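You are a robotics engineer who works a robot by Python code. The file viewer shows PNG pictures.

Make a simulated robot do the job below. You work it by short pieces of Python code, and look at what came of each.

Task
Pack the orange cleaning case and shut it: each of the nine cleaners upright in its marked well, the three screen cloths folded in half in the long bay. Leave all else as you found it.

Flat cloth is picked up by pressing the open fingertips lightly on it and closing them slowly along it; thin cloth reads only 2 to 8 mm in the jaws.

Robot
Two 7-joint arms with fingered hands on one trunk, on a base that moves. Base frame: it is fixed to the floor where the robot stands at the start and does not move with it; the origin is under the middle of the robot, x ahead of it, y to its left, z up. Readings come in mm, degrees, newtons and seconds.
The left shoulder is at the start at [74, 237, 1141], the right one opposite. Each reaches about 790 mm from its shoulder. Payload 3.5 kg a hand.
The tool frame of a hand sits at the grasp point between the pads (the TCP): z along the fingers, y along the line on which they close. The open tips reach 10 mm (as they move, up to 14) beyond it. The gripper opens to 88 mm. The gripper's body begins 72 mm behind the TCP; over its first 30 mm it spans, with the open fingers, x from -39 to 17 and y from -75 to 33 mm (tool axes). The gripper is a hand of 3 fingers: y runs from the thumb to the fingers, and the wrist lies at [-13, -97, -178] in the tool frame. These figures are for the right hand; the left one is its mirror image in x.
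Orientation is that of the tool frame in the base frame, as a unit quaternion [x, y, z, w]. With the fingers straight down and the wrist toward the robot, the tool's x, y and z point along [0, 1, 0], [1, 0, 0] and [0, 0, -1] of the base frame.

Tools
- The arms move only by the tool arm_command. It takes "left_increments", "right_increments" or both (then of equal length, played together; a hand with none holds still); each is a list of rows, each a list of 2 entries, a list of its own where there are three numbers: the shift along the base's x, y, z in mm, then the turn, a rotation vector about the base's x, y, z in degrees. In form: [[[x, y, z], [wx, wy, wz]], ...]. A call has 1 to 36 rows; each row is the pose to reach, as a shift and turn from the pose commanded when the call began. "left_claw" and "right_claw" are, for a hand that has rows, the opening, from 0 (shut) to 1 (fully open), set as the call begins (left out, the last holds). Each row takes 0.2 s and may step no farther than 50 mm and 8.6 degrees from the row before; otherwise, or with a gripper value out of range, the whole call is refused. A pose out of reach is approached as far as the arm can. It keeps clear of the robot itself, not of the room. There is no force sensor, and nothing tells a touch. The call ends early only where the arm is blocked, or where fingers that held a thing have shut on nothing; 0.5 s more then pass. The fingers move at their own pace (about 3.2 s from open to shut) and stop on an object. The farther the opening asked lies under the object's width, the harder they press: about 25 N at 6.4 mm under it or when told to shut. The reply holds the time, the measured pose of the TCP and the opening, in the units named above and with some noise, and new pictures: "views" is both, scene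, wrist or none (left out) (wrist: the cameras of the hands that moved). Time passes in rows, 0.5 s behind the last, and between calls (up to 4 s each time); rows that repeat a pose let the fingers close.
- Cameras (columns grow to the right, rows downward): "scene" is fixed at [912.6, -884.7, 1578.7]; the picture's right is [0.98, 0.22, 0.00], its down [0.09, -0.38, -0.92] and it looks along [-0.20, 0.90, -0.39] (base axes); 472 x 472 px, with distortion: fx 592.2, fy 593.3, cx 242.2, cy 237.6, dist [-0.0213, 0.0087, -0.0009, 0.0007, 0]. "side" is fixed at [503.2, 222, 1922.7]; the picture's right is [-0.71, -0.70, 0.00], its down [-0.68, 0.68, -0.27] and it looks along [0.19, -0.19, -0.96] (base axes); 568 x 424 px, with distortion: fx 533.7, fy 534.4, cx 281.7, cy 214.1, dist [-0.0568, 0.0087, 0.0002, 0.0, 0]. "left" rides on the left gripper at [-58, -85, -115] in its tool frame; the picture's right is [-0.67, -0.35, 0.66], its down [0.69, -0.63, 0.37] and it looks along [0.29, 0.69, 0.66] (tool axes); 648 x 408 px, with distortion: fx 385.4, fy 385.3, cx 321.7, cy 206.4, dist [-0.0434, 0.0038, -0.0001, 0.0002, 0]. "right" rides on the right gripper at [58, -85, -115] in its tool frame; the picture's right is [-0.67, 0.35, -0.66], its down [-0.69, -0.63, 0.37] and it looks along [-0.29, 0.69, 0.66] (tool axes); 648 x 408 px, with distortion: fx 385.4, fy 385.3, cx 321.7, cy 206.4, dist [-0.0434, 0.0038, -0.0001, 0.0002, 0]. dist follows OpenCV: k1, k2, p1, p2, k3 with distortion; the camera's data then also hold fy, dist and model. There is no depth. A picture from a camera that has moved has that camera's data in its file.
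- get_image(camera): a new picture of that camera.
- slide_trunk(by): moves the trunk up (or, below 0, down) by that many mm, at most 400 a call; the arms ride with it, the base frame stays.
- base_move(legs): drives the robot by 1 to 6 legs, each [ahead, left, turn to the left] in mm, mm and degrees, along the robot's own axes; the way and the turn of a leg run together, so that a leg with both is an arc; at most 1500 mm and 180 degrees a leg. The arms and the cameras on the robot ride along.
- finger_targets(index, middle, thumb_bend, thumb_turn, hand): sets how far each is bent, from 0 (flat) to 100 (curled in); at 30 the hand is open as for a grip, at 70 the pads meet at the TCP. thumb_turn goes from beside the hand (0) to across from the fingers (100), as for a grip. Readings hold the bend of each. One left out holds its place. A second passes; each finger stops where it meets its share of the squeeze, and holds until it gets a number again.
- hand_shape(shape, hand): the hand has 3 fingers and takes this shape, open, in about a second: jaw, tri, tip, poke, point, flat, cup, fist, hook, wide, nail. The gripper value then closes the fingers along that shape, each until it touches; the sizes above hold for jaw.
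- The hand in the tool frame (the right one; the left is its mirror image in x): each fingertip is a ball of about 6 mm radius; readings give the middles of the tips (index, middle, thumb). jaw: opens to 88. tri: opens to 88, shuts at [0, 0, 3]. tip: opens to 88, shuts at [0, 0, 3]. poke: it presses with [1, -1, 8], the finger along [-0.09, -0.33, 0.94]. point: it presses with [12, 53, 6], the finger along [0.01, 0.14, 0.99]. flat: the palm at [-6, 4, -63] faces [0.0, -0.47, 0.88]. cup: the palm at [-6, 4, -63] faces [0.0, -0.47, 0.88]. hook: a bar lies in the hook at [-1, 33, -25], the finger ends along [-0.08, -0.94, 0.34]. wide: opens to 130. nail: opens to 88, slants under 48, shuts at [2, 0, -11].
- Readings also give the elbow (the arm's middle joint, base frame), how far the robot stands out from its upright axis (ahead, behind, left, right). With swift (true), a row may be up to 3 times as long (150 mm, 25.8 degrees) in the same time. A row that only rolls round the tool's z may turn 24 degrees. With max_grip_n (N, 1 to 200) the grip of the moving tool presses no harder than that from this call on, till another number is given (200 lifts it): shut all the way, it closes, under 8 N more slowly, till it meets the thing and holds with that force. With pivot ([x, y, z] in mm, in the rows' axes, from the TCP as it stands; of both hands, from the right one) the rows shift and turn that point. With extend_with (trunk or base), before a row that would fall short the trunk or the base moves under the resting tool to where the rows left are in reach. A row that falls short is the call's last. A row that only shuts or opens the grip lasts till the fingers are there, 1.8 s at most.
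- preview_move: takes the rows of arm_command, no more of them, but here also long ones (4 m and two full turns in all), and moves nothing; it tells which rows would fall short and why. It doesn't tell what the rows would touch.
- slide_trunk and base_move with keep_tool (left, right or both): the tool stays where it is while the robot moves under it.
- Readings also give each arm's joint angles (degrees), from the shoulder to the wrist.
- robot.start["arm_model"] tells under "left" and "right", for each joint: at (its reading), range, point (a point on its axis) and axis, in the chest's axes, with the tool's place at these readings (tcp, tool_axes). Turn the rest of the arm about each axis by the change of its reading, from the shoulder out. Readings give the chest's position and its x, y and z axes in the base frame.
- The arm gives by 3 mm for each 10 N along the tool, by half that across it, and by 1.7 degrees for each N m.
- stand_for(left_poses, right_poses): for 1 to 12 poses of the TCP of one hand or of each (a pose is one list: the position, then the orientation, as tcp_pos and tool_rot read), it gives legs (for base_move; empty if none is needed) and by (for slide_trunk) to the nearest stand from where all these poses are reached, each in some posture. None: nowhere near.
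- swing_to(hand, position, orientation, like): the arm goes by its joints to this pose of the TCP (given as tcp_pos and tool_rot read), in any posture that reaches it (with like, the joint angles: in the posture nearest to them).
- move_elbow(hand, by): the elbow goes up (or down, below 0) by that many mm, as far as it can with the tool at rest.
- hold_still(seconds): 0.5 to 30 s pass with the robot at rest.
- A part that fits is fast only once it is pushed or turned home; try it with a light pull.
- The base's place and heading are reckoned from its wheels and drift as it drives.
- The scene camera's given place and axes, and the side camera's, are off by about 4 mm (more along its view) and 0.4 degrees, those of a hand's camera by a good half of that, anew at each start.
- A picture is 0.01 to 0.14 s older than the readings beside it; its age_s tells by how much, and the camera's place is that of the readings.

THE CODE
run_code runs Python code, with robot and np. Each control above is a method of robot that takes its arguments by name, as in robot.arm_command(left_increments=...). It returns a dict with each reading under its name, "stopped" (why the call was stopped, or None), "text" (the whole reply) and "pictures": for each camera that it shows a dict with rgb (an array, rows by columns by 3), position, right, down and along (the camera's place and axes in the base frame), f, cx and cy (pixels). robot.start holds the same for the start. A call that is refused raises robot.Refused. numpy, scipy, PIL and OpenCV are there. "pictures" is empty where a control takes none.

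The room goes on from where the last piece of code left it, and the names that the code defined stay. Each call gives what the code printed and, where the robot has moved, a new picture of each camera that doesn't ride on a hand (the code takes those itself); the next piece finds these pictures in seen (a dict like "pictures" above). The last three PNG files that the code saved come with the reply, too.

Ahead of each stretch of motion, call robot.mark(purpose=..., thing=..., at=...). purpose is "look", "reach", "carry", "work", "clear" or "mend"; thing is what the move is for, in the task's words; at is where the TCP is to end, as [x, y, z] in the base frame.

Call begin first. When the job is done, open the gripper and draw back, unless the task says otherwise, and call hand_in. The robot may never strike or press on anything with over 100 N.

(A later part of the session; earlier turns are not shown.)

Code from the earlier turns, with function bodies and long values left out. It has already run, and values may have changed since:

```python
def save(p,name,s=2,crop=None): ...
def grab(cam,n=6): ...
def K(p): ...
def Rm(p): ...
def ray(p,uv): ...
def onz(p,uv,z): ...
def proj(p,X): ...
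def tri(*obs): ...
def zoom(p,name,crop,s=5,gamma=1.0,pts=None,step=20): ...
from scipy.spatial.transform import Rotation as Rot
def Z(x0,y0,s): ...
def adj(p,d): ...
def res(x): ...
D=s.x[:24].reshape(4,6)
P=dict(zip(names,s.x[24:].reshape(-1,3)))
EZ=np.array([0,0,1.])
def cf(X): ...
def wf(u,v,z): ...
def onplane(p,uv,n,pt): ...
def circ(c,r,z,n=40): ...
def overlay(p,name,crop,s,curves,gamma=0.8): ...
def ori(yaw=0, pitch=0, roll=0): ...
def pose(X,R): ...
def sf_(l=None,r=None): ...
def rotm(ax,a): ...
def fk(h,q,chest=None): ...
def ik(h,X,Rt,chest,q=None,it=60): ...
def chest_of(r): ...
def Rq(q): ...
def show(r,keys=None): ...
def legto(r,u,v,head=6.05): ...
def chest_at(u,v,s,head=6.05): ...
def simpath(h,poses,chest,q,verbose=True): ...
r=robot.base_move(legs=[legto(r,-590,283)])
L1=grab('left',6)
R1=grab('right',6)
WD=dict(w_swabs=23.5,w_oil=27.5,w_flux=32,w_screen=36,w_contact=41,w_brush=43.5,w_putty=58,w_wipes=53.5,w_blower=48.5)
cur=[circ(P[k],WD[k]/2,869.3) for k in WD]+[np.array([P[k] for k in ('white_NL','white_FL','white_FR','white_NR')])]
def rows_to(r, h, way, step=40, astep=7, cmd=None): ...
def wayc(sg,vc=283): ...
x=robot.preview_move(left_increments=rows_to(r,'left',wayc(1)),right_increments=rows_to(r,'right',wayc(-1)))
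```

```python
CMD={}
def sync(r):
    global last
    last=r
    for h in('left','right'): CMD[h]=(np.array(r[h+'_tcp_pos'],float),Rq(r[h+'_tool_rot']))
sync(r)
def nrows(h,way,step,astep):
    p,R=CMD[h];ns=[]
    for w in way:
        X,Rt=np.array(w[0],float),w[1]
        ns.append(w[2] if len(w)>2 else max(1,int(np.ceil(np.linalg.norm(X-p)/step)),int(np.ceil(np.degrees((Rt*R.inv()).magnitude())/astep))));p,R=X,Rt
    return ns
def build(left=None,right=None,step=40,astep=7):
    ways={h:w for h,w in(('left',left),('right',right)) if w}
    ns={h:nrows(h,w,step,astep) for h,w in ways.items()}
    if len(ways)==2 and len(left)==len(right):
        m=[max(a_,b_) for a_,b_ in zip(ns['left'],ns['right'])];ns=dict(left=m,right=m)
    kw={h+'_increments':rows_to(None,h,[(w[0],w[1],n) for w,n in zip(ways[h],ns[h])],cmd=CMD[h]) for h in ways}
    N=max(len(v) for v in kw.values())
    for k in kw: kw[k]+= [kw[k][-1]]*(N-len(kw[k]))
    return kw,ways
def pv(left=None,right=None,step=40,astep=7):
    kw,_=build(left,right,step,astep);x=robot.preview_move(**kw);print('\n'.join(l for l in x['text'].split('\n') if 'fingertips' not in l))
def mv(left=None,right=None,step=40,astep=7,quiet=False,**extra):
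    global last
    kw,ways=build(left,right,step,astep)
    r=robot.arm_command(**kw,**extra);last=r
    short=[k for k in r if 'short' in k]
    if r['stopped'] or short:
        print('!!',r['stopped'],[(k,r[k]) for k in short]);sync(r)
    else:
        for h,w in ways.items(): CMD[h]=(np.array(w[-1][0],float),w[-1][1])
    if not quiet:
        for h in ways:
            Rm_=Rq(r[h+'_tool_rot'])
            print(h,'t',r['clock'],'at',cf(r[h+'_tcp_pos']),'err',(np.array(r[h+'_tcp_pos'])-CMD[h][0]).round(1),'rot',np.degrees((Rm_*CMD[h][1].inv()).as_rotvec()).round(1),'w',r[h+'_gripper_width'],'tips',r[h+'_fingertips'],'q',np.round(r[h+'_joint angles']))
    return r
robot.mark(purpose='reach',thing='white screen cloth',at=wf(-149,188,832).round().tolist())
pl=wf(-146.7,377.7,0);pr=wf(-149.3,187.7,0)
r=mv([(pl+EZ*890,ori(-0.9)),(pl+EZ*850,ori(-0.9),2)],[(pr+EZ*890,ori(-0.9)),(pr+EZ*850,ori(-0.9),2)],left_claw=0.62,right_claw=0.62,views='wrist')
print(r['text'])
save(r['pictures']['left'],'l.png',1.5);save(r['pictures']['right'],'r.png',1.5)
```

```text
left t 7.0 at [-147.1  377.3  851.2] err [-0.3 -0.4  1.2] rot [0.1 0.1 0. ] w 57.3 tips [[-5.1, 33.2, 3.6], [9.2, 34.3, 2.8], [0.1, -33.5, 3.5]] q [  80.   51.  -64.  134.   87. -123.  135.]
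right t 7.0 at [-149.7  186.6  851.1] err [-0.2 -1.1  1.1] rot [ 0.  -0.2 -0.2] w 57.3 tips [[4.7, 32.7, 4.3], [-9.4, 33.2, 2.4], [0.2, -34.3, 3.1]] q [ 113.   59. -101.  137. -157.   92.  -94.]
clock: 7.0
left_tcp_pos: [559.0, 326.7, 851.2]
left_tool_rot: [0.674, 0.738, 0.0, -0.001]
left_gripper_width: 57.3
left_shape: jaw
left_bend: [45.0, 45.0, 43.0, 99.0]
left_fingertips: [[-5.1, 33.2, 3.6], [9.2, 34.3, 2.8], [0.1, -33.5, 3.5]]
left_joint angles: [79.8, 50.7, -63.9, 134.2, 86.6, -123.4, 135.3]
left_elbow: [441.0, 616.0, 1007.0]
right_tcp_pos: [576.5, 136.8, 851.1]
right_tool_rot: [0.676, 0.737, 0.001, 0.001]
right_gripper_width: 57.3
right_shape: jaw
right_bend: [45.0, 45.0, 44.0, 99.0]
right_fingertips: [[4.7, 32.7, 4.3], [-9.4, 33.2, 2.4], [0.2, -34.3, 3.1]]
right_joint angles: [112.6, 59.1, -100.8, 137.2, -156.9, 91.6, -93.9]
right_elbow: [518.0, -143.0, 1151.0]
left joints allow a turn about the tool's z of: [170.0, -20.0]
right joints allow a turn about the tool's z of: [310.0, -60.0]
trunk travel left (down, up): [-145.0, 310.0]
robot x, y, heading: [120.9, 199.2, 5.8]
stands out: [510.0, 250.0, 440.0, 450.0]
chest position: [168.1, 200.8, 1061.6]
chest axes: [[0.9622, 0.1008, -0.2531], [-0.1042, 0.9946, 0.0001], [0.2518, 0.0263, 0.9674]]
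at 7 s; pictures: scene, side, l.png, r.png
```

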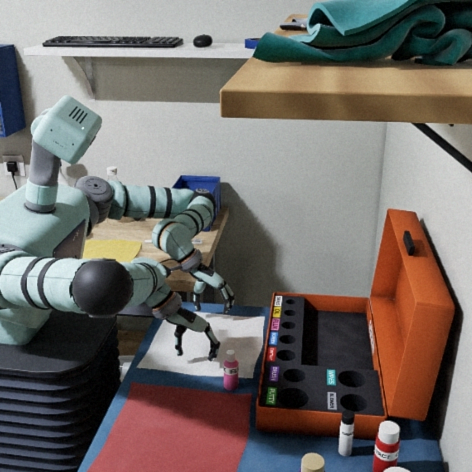

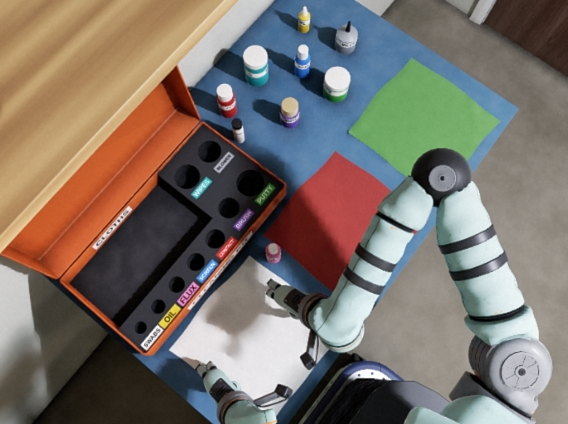

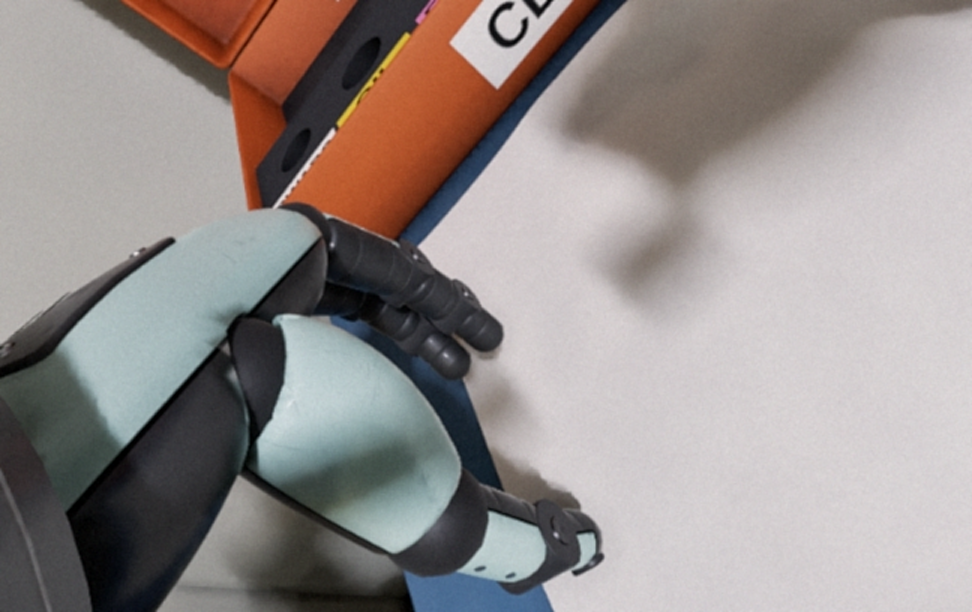

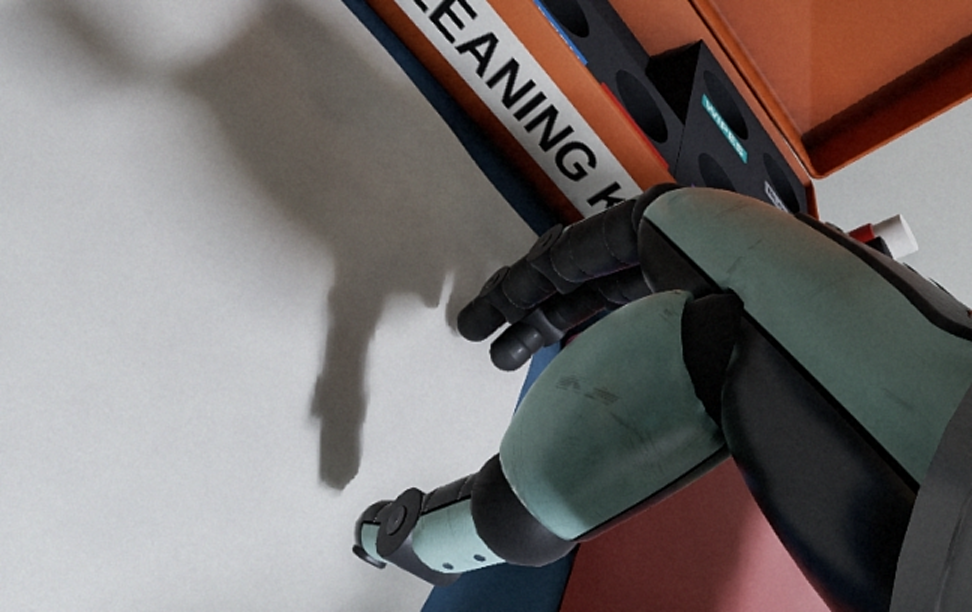

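```python
r=mv([(pl+EZ*836,ori(-0.9),1),(pl+EZ*829.5,ori(-0.9),2)],[(pr+EZ*836,ori(-0.9),1),(pr+EZ*829.5,ori(-0.9),2)],views='wrist')
save(r['pictures']['left'],'l.png',1.5);save(r['pictures']['right'],'r.png',1.5)
```

```text
left t 8.0 at [-147.3  377.2  831.2] err [-0.5 -0.5  1.7] rot [0.2 0.1 0. ] w 57.3 tips [[-5.1, 33.2, 3.6], [9.2, 34.3, 2.8], [0.1, -33.5, 3.5]] q [  76.   49.  -64.  133.   82. -123.  134.]
right t 8.0 at [-149.7  186.7  831.2] err [-0.2 -1.   1.7] rot [ 0.  -0.2 -0.2] w 57.3 tips [[4.7, 32.7, 4.3], [-9.4, 33.2, 2.4], [0.2, -34.3, 3.1]] q [ 110.   57. -103.  136. -161.   91.  -92.]
at 8 s; pictures: scene, side, l.png, r.png
```

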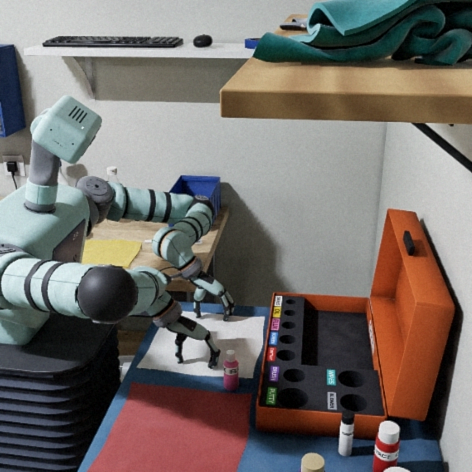

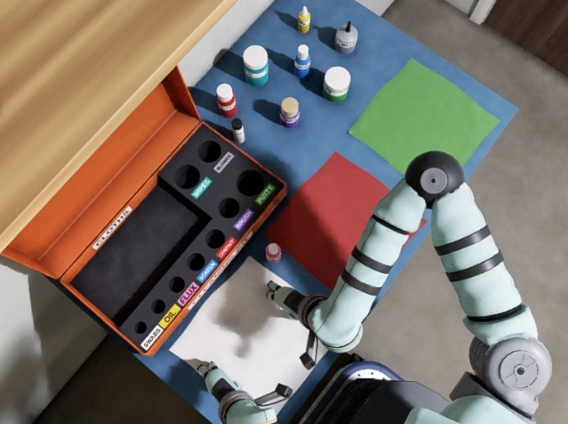

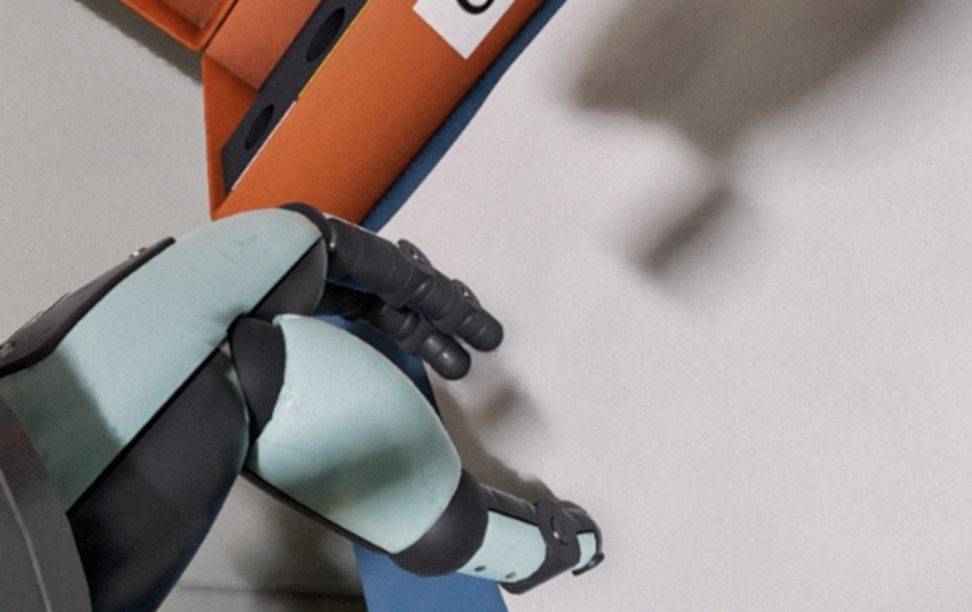

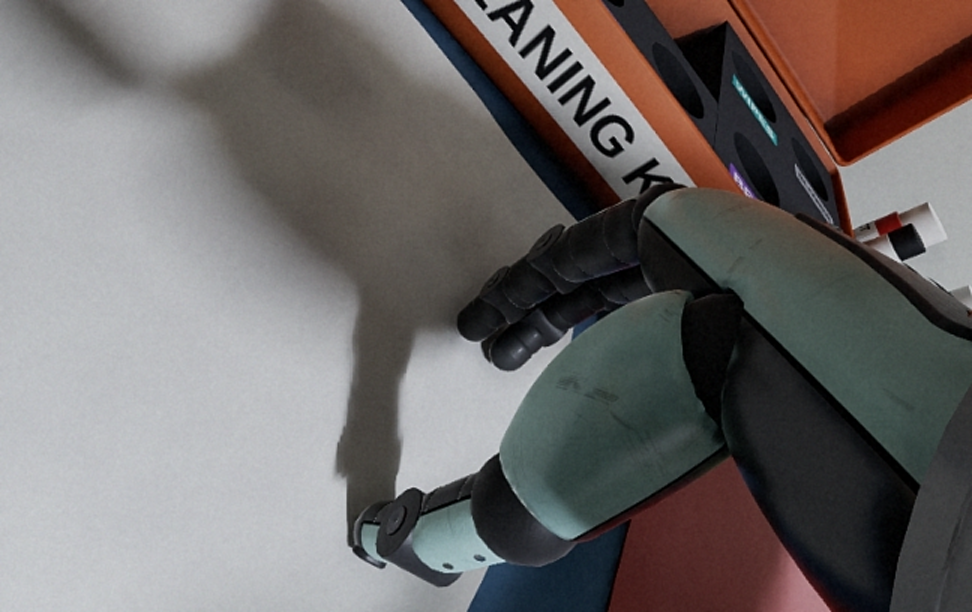

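```python
r=mv([(pl+EZ*827,ori(-0.9),1)],[(pr+EZ*827,ori(-0.9),1)])
if r['left_tcp_pos'][2]-827>2.5 and r['right_tcp_pos'][2]-827>2.5:
    robot.mark(purpose='work',thing='white screen cloth',at=(pr+EZ*830).round().tolist())
    r=mv([(pl+EZ*827,ori(-0.9),10)],[(pr+EZ*827,ori(-0.9),10)],left_claw=0,right_claw=0,views='wrist')
    save(r['pictures']['left'],'l.png',1.5);save(r['pictures']['right'],'r.png',1.5)
```

```text
left t 8.6 at [-147.1  377.2  830.5] err [-0.3 -0.5  3.5] rot [ 0.2 -0.1  0. ] w 55.4 tips [[-5.6, 32.7, 4.0], [9.2, 34.3, 2.8], [-1.2, -32.7, 3.2]] q [  76.   49.  -64.  133.   81. -123.  134.]
right t 8.6 at [-150.1  186.8  830.4] err [-0.6 -1.   3.4] rot [ 0.  -0.2 -0.2] w 55.8 tips [[4.7, 31.9, 3.7], [-9.4, 33.2, 2.4], [0.1, -33.3, 3.3]] q [ 110.   57. -103.  136. -161.   91.  -92.]
!! stopped in row 5 (left hand): the held thing left the tool; the commanded pose is now the measured one []
left t 10.2 at [-147.4  376.9  831. ] err [0. 0. 0.] rot [0. 0. 0.] w 0.0 tips [[-4.2, 3.2, 4.5], [9.6, 8.3, 2.9], [0.2, -4.0, 3.4]] q [  76.   49.  -64.  133.   82. -123.  134.]
right t 10.2 at [-150.2  186.6  830. ] err [0. 0. 0.] rot [0. 0. 0.] w 6.2 tips [[5.6, 7.8, 2.8], [-9.2, 4.6, 1.3], [2.6, 0.1, -1.2]] q [ 110.   57. -103.  136. -161.   91.  -92.]
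at 10 s; pictures: scene, side, l.png, r.png
```

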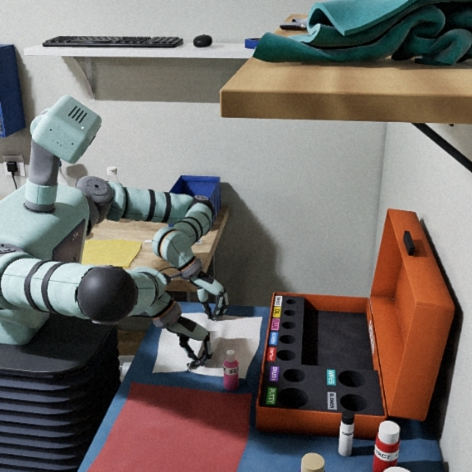

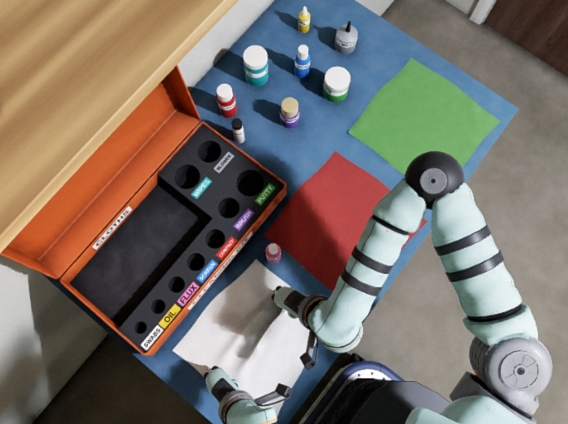

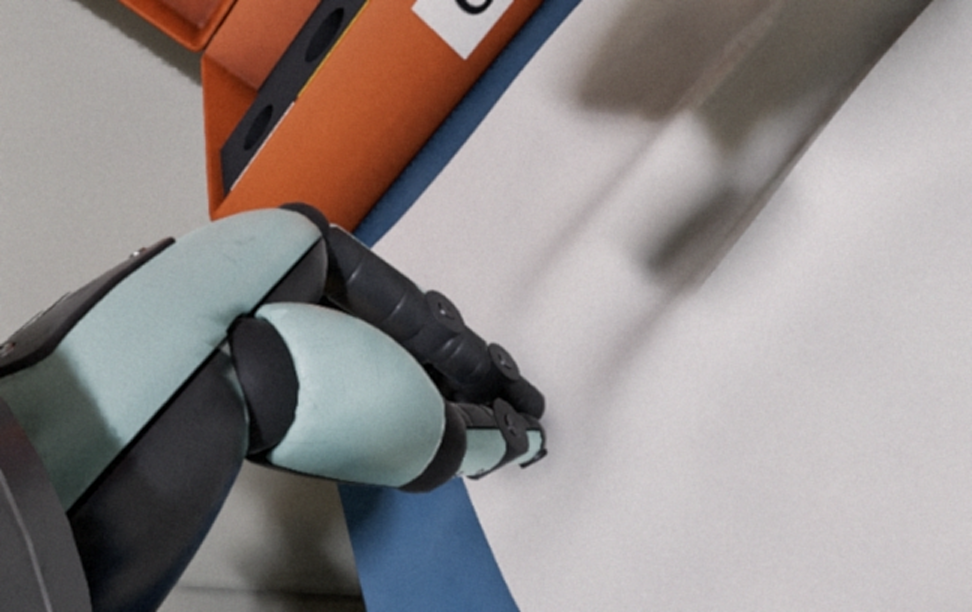

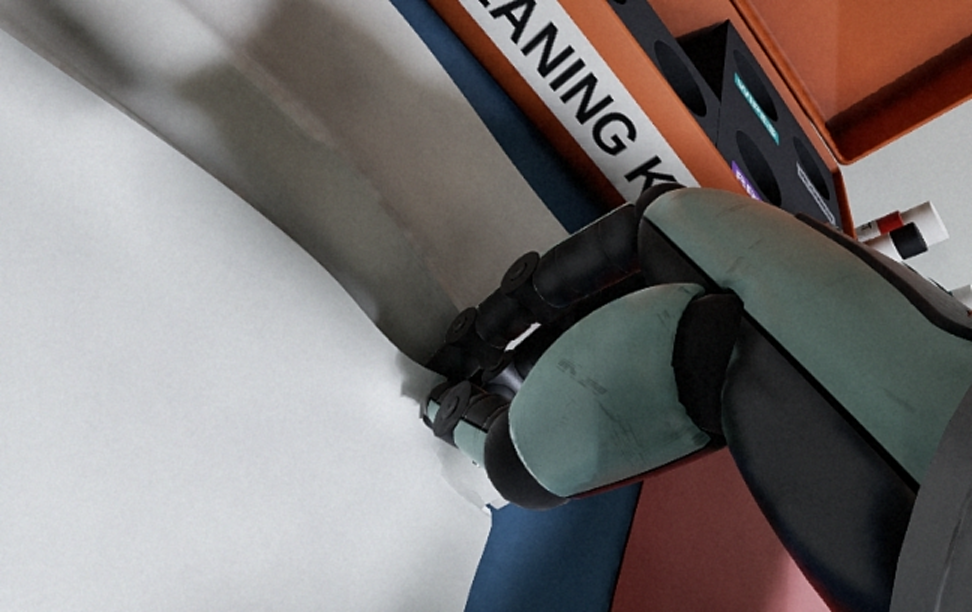

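```python
def look(cams=('scene','side'),n=4):
    out=[]
    for c_ in cams:
        p=grab(c_,n)
        if c_=='scene': p=adj(p,D[0])
        if c_=='side': p=adj(p,D[1])
        out.append(p)
    return out
sc_,sd_=look()
zoom(sc_,'a.png',(130,270,290,400),7,1.2);zoom(sd_,'b.png',(160,240,350,424),6,1.5)
print(last['text'])
```

```text
clock: 10.2
left_tcp_pos: [558.7, 326.3, 831.0]
left_tool_rot: [0.675, 0.738, 0.001, -0.002]
left_gripper_width: 0.0
left_shape: jaw
left_bend: [70.0, 68.0, 70.0, 100.0]
left_fingertips: [[-4.2, 3.2, 4.5], [9.6, 8.3, 2.9], [0.2, -4.0, 3.4]]
left_joint angles: [75.9, 49.4, -64.4, 133.3, 81.6, -122.7, 133.7]
left_elbow: [436.0, 615.0, 987.0]
right_tcp_pos: [576.0, 136.7, 830.0]
right_tool_rot: [0.676, 0.737, 0.001, 0.001]
right_gripper_width: 6.2
right_shape: jaw
right_bend: [69.0, 71.0, 68.0, 100.0]
right_fingertips: [[5.6, 7.8, 2.8], [-9.2, 4.6, 1.3], [2.6, 0.1, -1.2]]
right_joint angles: [109.9, 57.3, -102.7, 136.2, -161.0, 91.3, -91.9]
right_elbow: [524.0, -138.0, 1137.0]
left joints allow a turn about the tool's z of: [180.0, -20.0]
right joints allow a turn about the tool's z of: [310.0, -60.0]
trunk travel left (down, up): [-146.0, 309.0]
robot x, y, heading: [121.0, 199.2, 5.8]
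stands out: [490.0, 250.0, 440.0, 450.0]
chest position: [167.4, 200.7, 1062.1]
chest axes: [[0.9625, 0.1008, -0.252], [-0.1042, 0.9946, 0.0001], [0.2506, 0.0262, 0.9677]]
stopped in row 5 (left hand): the held thing left the tool; the commanded pose is now the measured one
at 11 s; pictures: a.png, b.png
```

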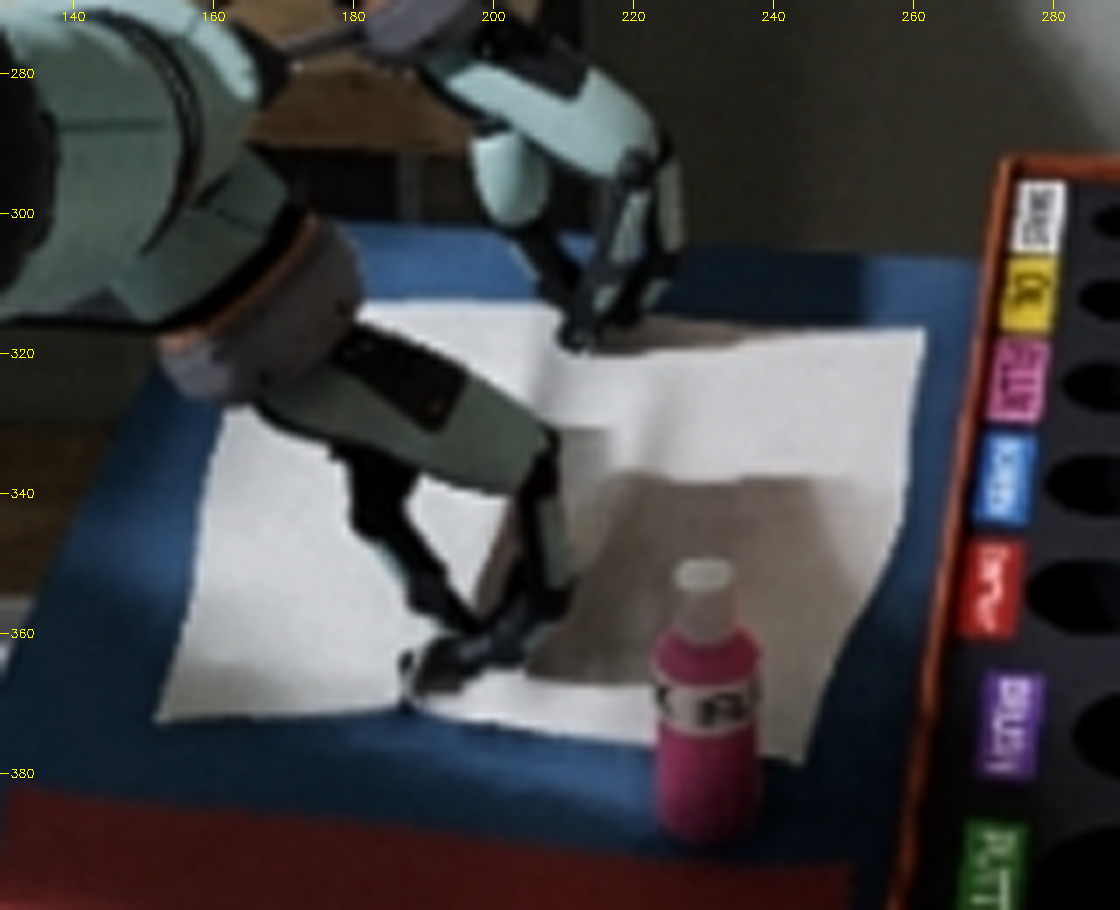

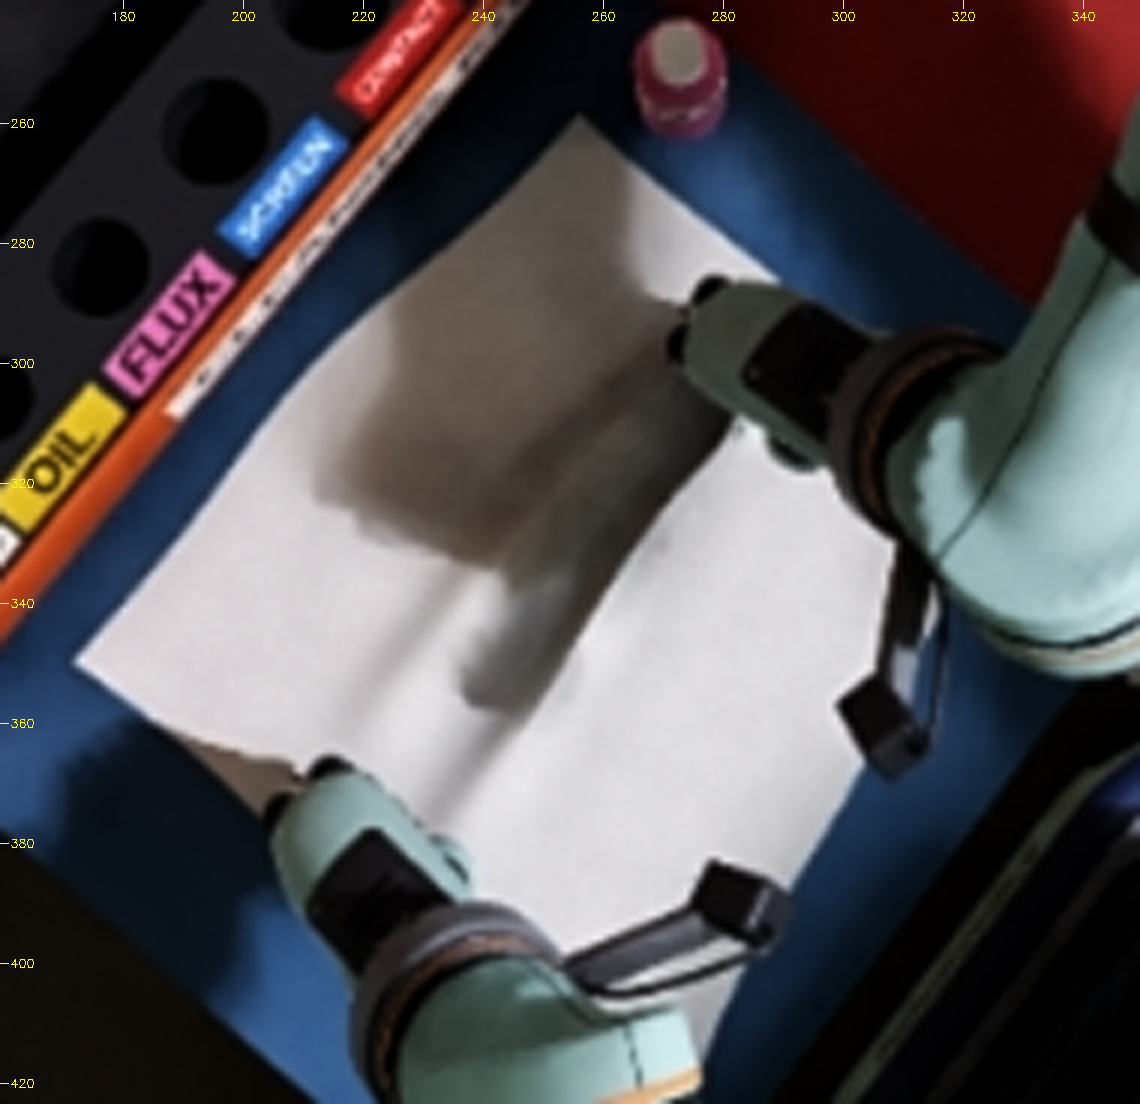

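```python
robot.mark(purpose='mend',thing='white screen cloth',at=wf(-145,370,830).round().tolist())
p_=CMD['left'][0]
r=mv([(p_+EZ*14,ori(-0.9),1)],None,quiet=True)
r=mv([(wf(-145,370,845),ori(-0.9),8)],None,left_claw=0.8,views='wrist')
save(r['pictures']['left'],'l.png',1.5)
sc_,sd_=look()
zoom(sc_,'a.png',(130,270,290,400),7,1.2);zoom(sd_,'b.png',(160,240,350,424),6,1.5)
```

```text
left t 14.0 at [-145.3  370.6  843.8] err [-0.3  0.5 -1.2] rot [0.2 0.1 0. ] w 66.7 tips [[-4.9, 41.2, 2.8], [10.2, 41.9, 2.7], [0.1, -41.6, 1.9]] q [  79.   49.  -64.  133.   85. -124.  135.]
at 14 s; pictures: scene, side, l.png, a.png, b.png
```

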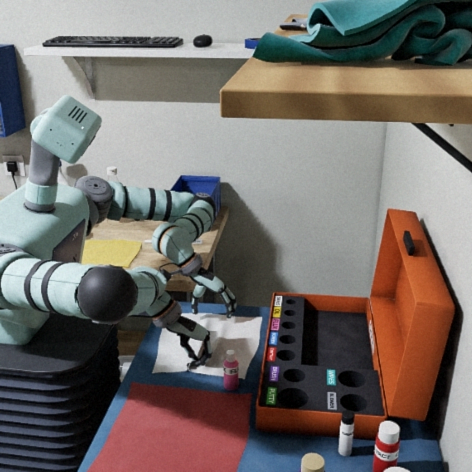

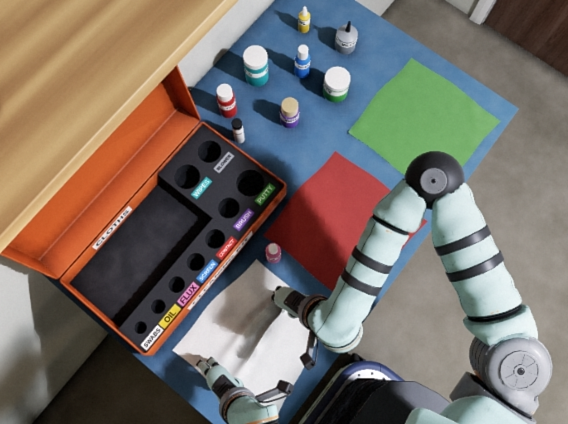

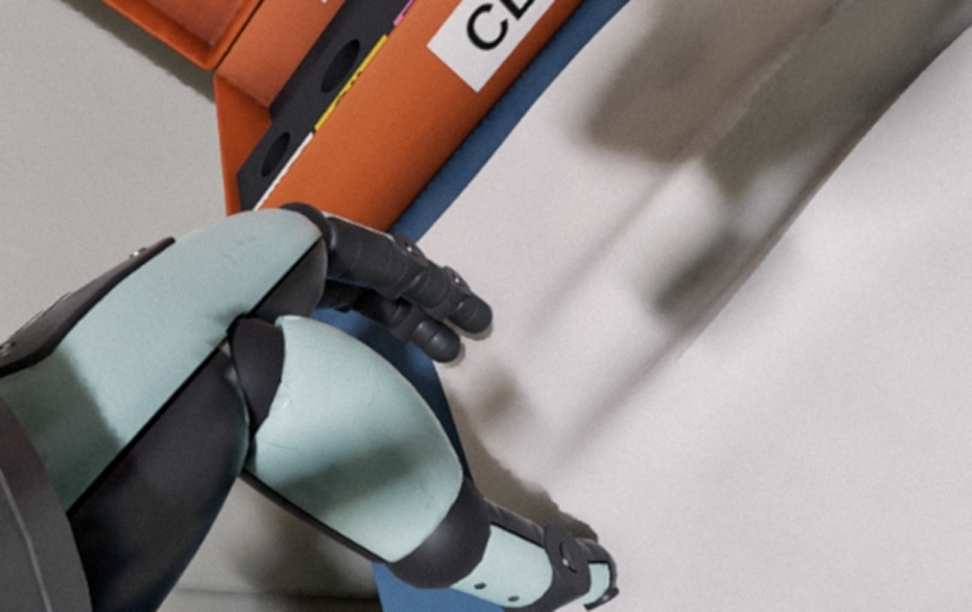

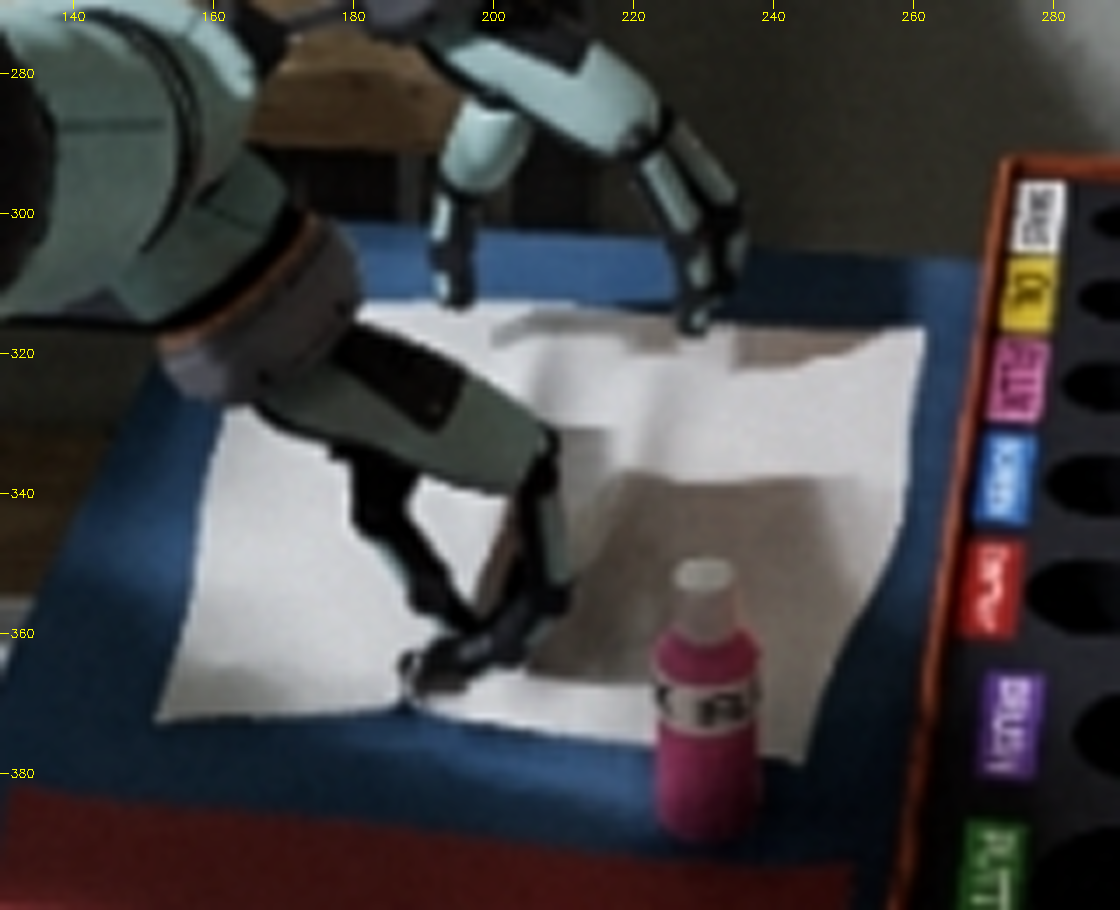

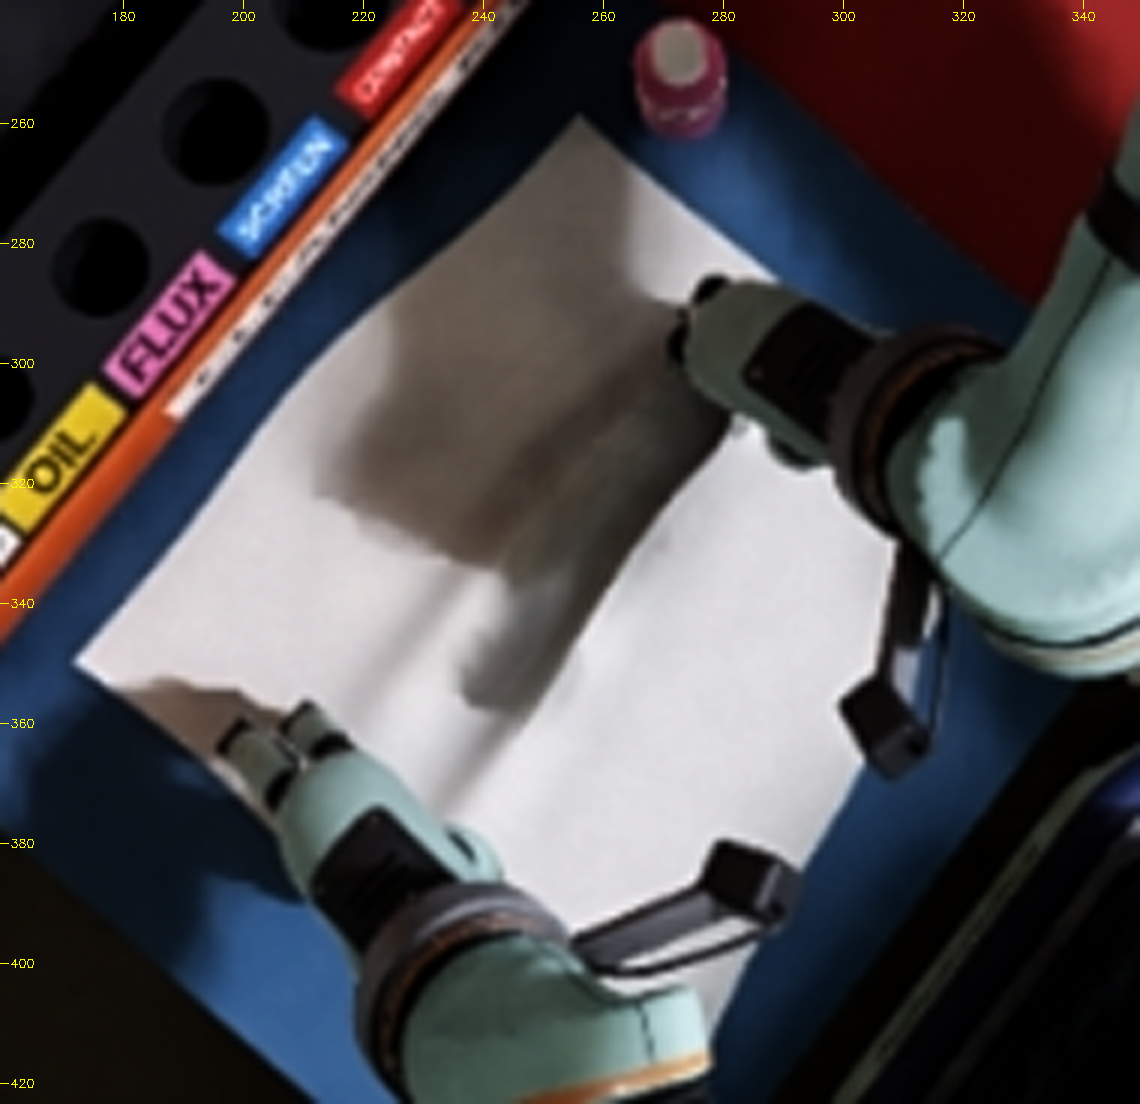

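```python
r=mv([(wf(-145,370,834),ori(-0.9),1),(wf(-145,370,826.5),ori(-0.9),2)],None)
r=mv([(wf(-145,370,826.5),ori(-0.9),3)],None,left_claw=0.4,views='wrist')
save(r['pictures']['left'],'l.png',1.5)
```

```text
left t 15.0 at [-144.5  370.2  829.7] err [0.5 0.2 3.2] rot [ 0.2 -0.3  0. ] w 69.8 tips [[-4.9, 41.2, 2.8], [9.4, 41.3, 2.7], [-0.2, -42.2, 3.5]] q [  76.   48.  -65.  132.   81. -123.  134.]
left t 16.9 at [-143.2  370.   829.6] err [1.8 0.1 3.1] rot [ 0.2 -0.5  0. ] w 19.9 tips [[-4.4, 7.4, 2.4], [9.1, 22.9, 3.3], [0.6, -8.8, 1.4]] q [  76.   48.  -65.  132.   81. -123.  134.]
at 17 s; pictures: scene, side, l.png
```

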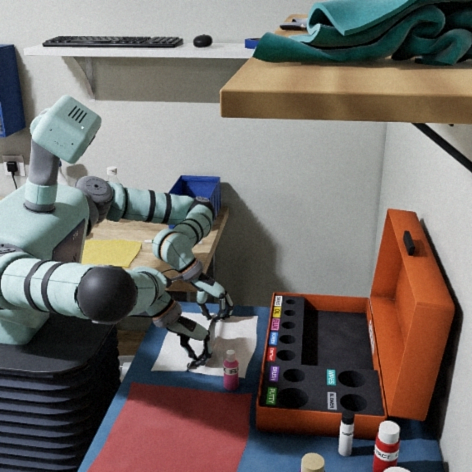

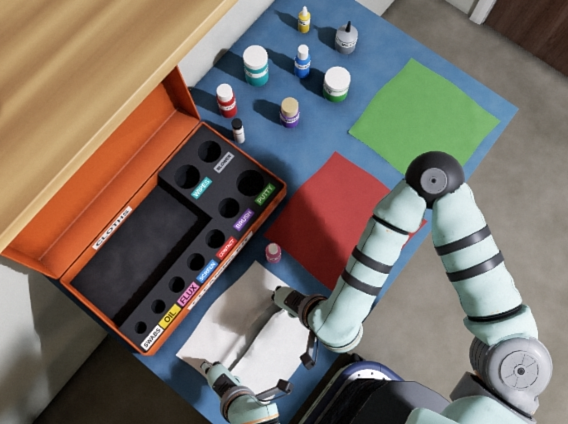

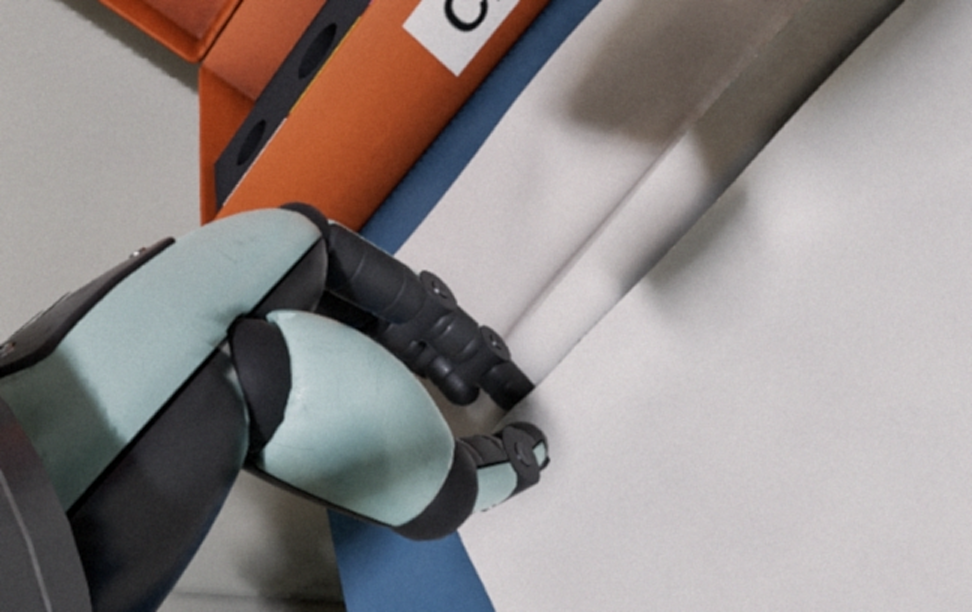

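```python
r=mv([(wf(-145,370,826.5),ori(-0.9),1)],None,left_claw=0.0,views='wrist')
save(r['pictures']['left'],'l.png',1.5)
print(r['right_gripper_width'],r['right_fingertips'])
```

```text
left t 17.9 at [-144.1  370.   828.8] err [0.9 0.1 2.3] rot [ 0.1 -0.2  0. ] w 10.5 tips [[-4.2, 4.6, 1.5], [9.0, 10.1, -0.1], [0.4, -6.3, 0.1]] q [  76.   48.  -65.  132.   81. -123.  134.]
3.5 [[5.6, 7.8, 2.8], [-8.1, 5.2, 1.6], [2.7, -0.4, -1.2]]
at 18 s; pictures: scene, side, l.png
```

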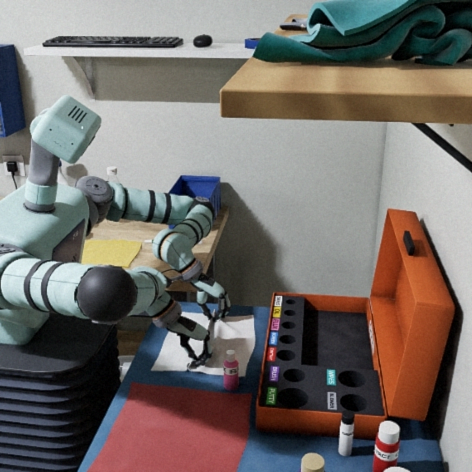

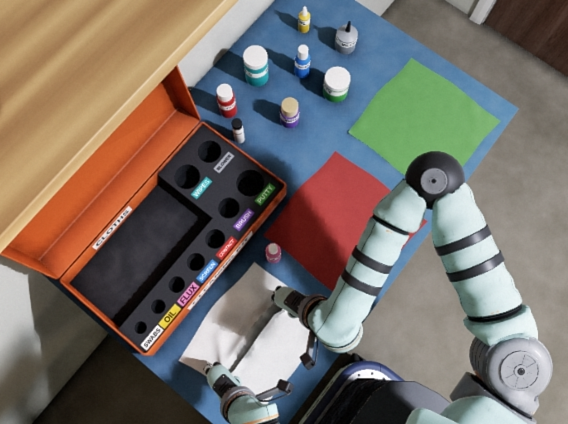

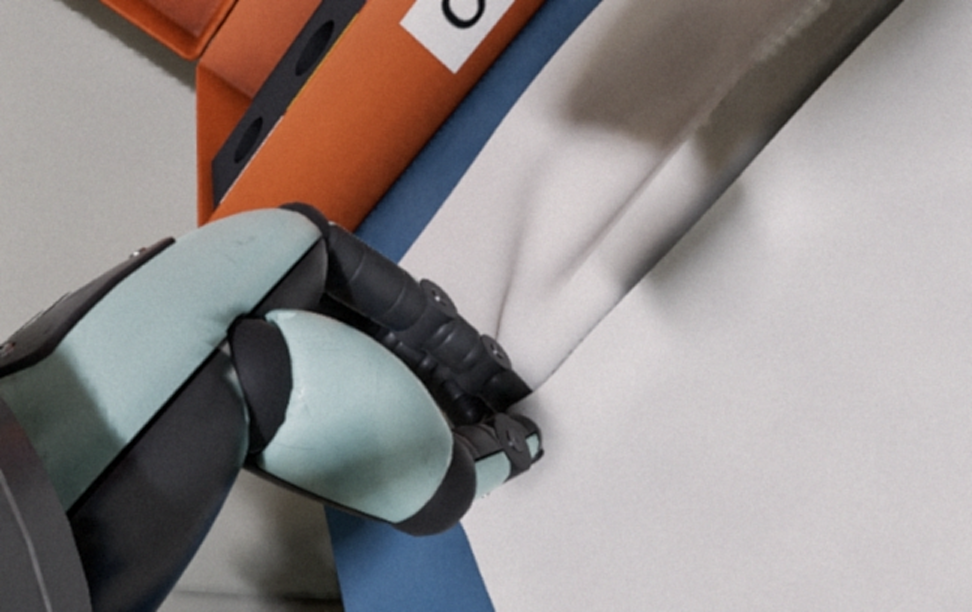

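```python
robot.mark(purpose='work',thing='white screen cloth',at=wf(-140,195,985).round().tolist())
r=mv([(wf(-145,370,850),ori(-0.9),2),(wf(-142,378,985),ori(0),5)],[(wf(-150,186.6,850),ori(-0.9),2),(wf(-142,195,985),ori(0),5)],views='wrist')
save(r['pictures']['left'],'l.png',1.5);save(r['pictures']['right'],'r.png',1.5)
sc_,sd_=look()
zoom(sc_,'a.png',(130,220,290,400),6,1.0)
```

```text
left t 20.6 at [-142.5  377.8  983.6] err [-0.5 -0.2 -1.4] rot [-0.   0.2  0.1] w 0.8 tips [[-5.6, 2.5, 3.8], [9.2, 7.7, 0.8], [1.0, -4.2, 0.5]] q [ 100.   56.  -56.  131.  114. -128.  137.]
right t 20.6 at [-141.7  194.4  984.1] err [ 0.4 -0.5 -0.9] rot [ 0.2  0.  -0. ] w 3.1 tips [[5.6, 7.8, 2.8], [-8.1, 5.2, 1.6], [2.7, -0.4, -1.2]] q [ 128.   66.  -90.  133. -132.   93. -111.]
at 22 s; pictures: scene, side, l.png, r.png, a.png
```

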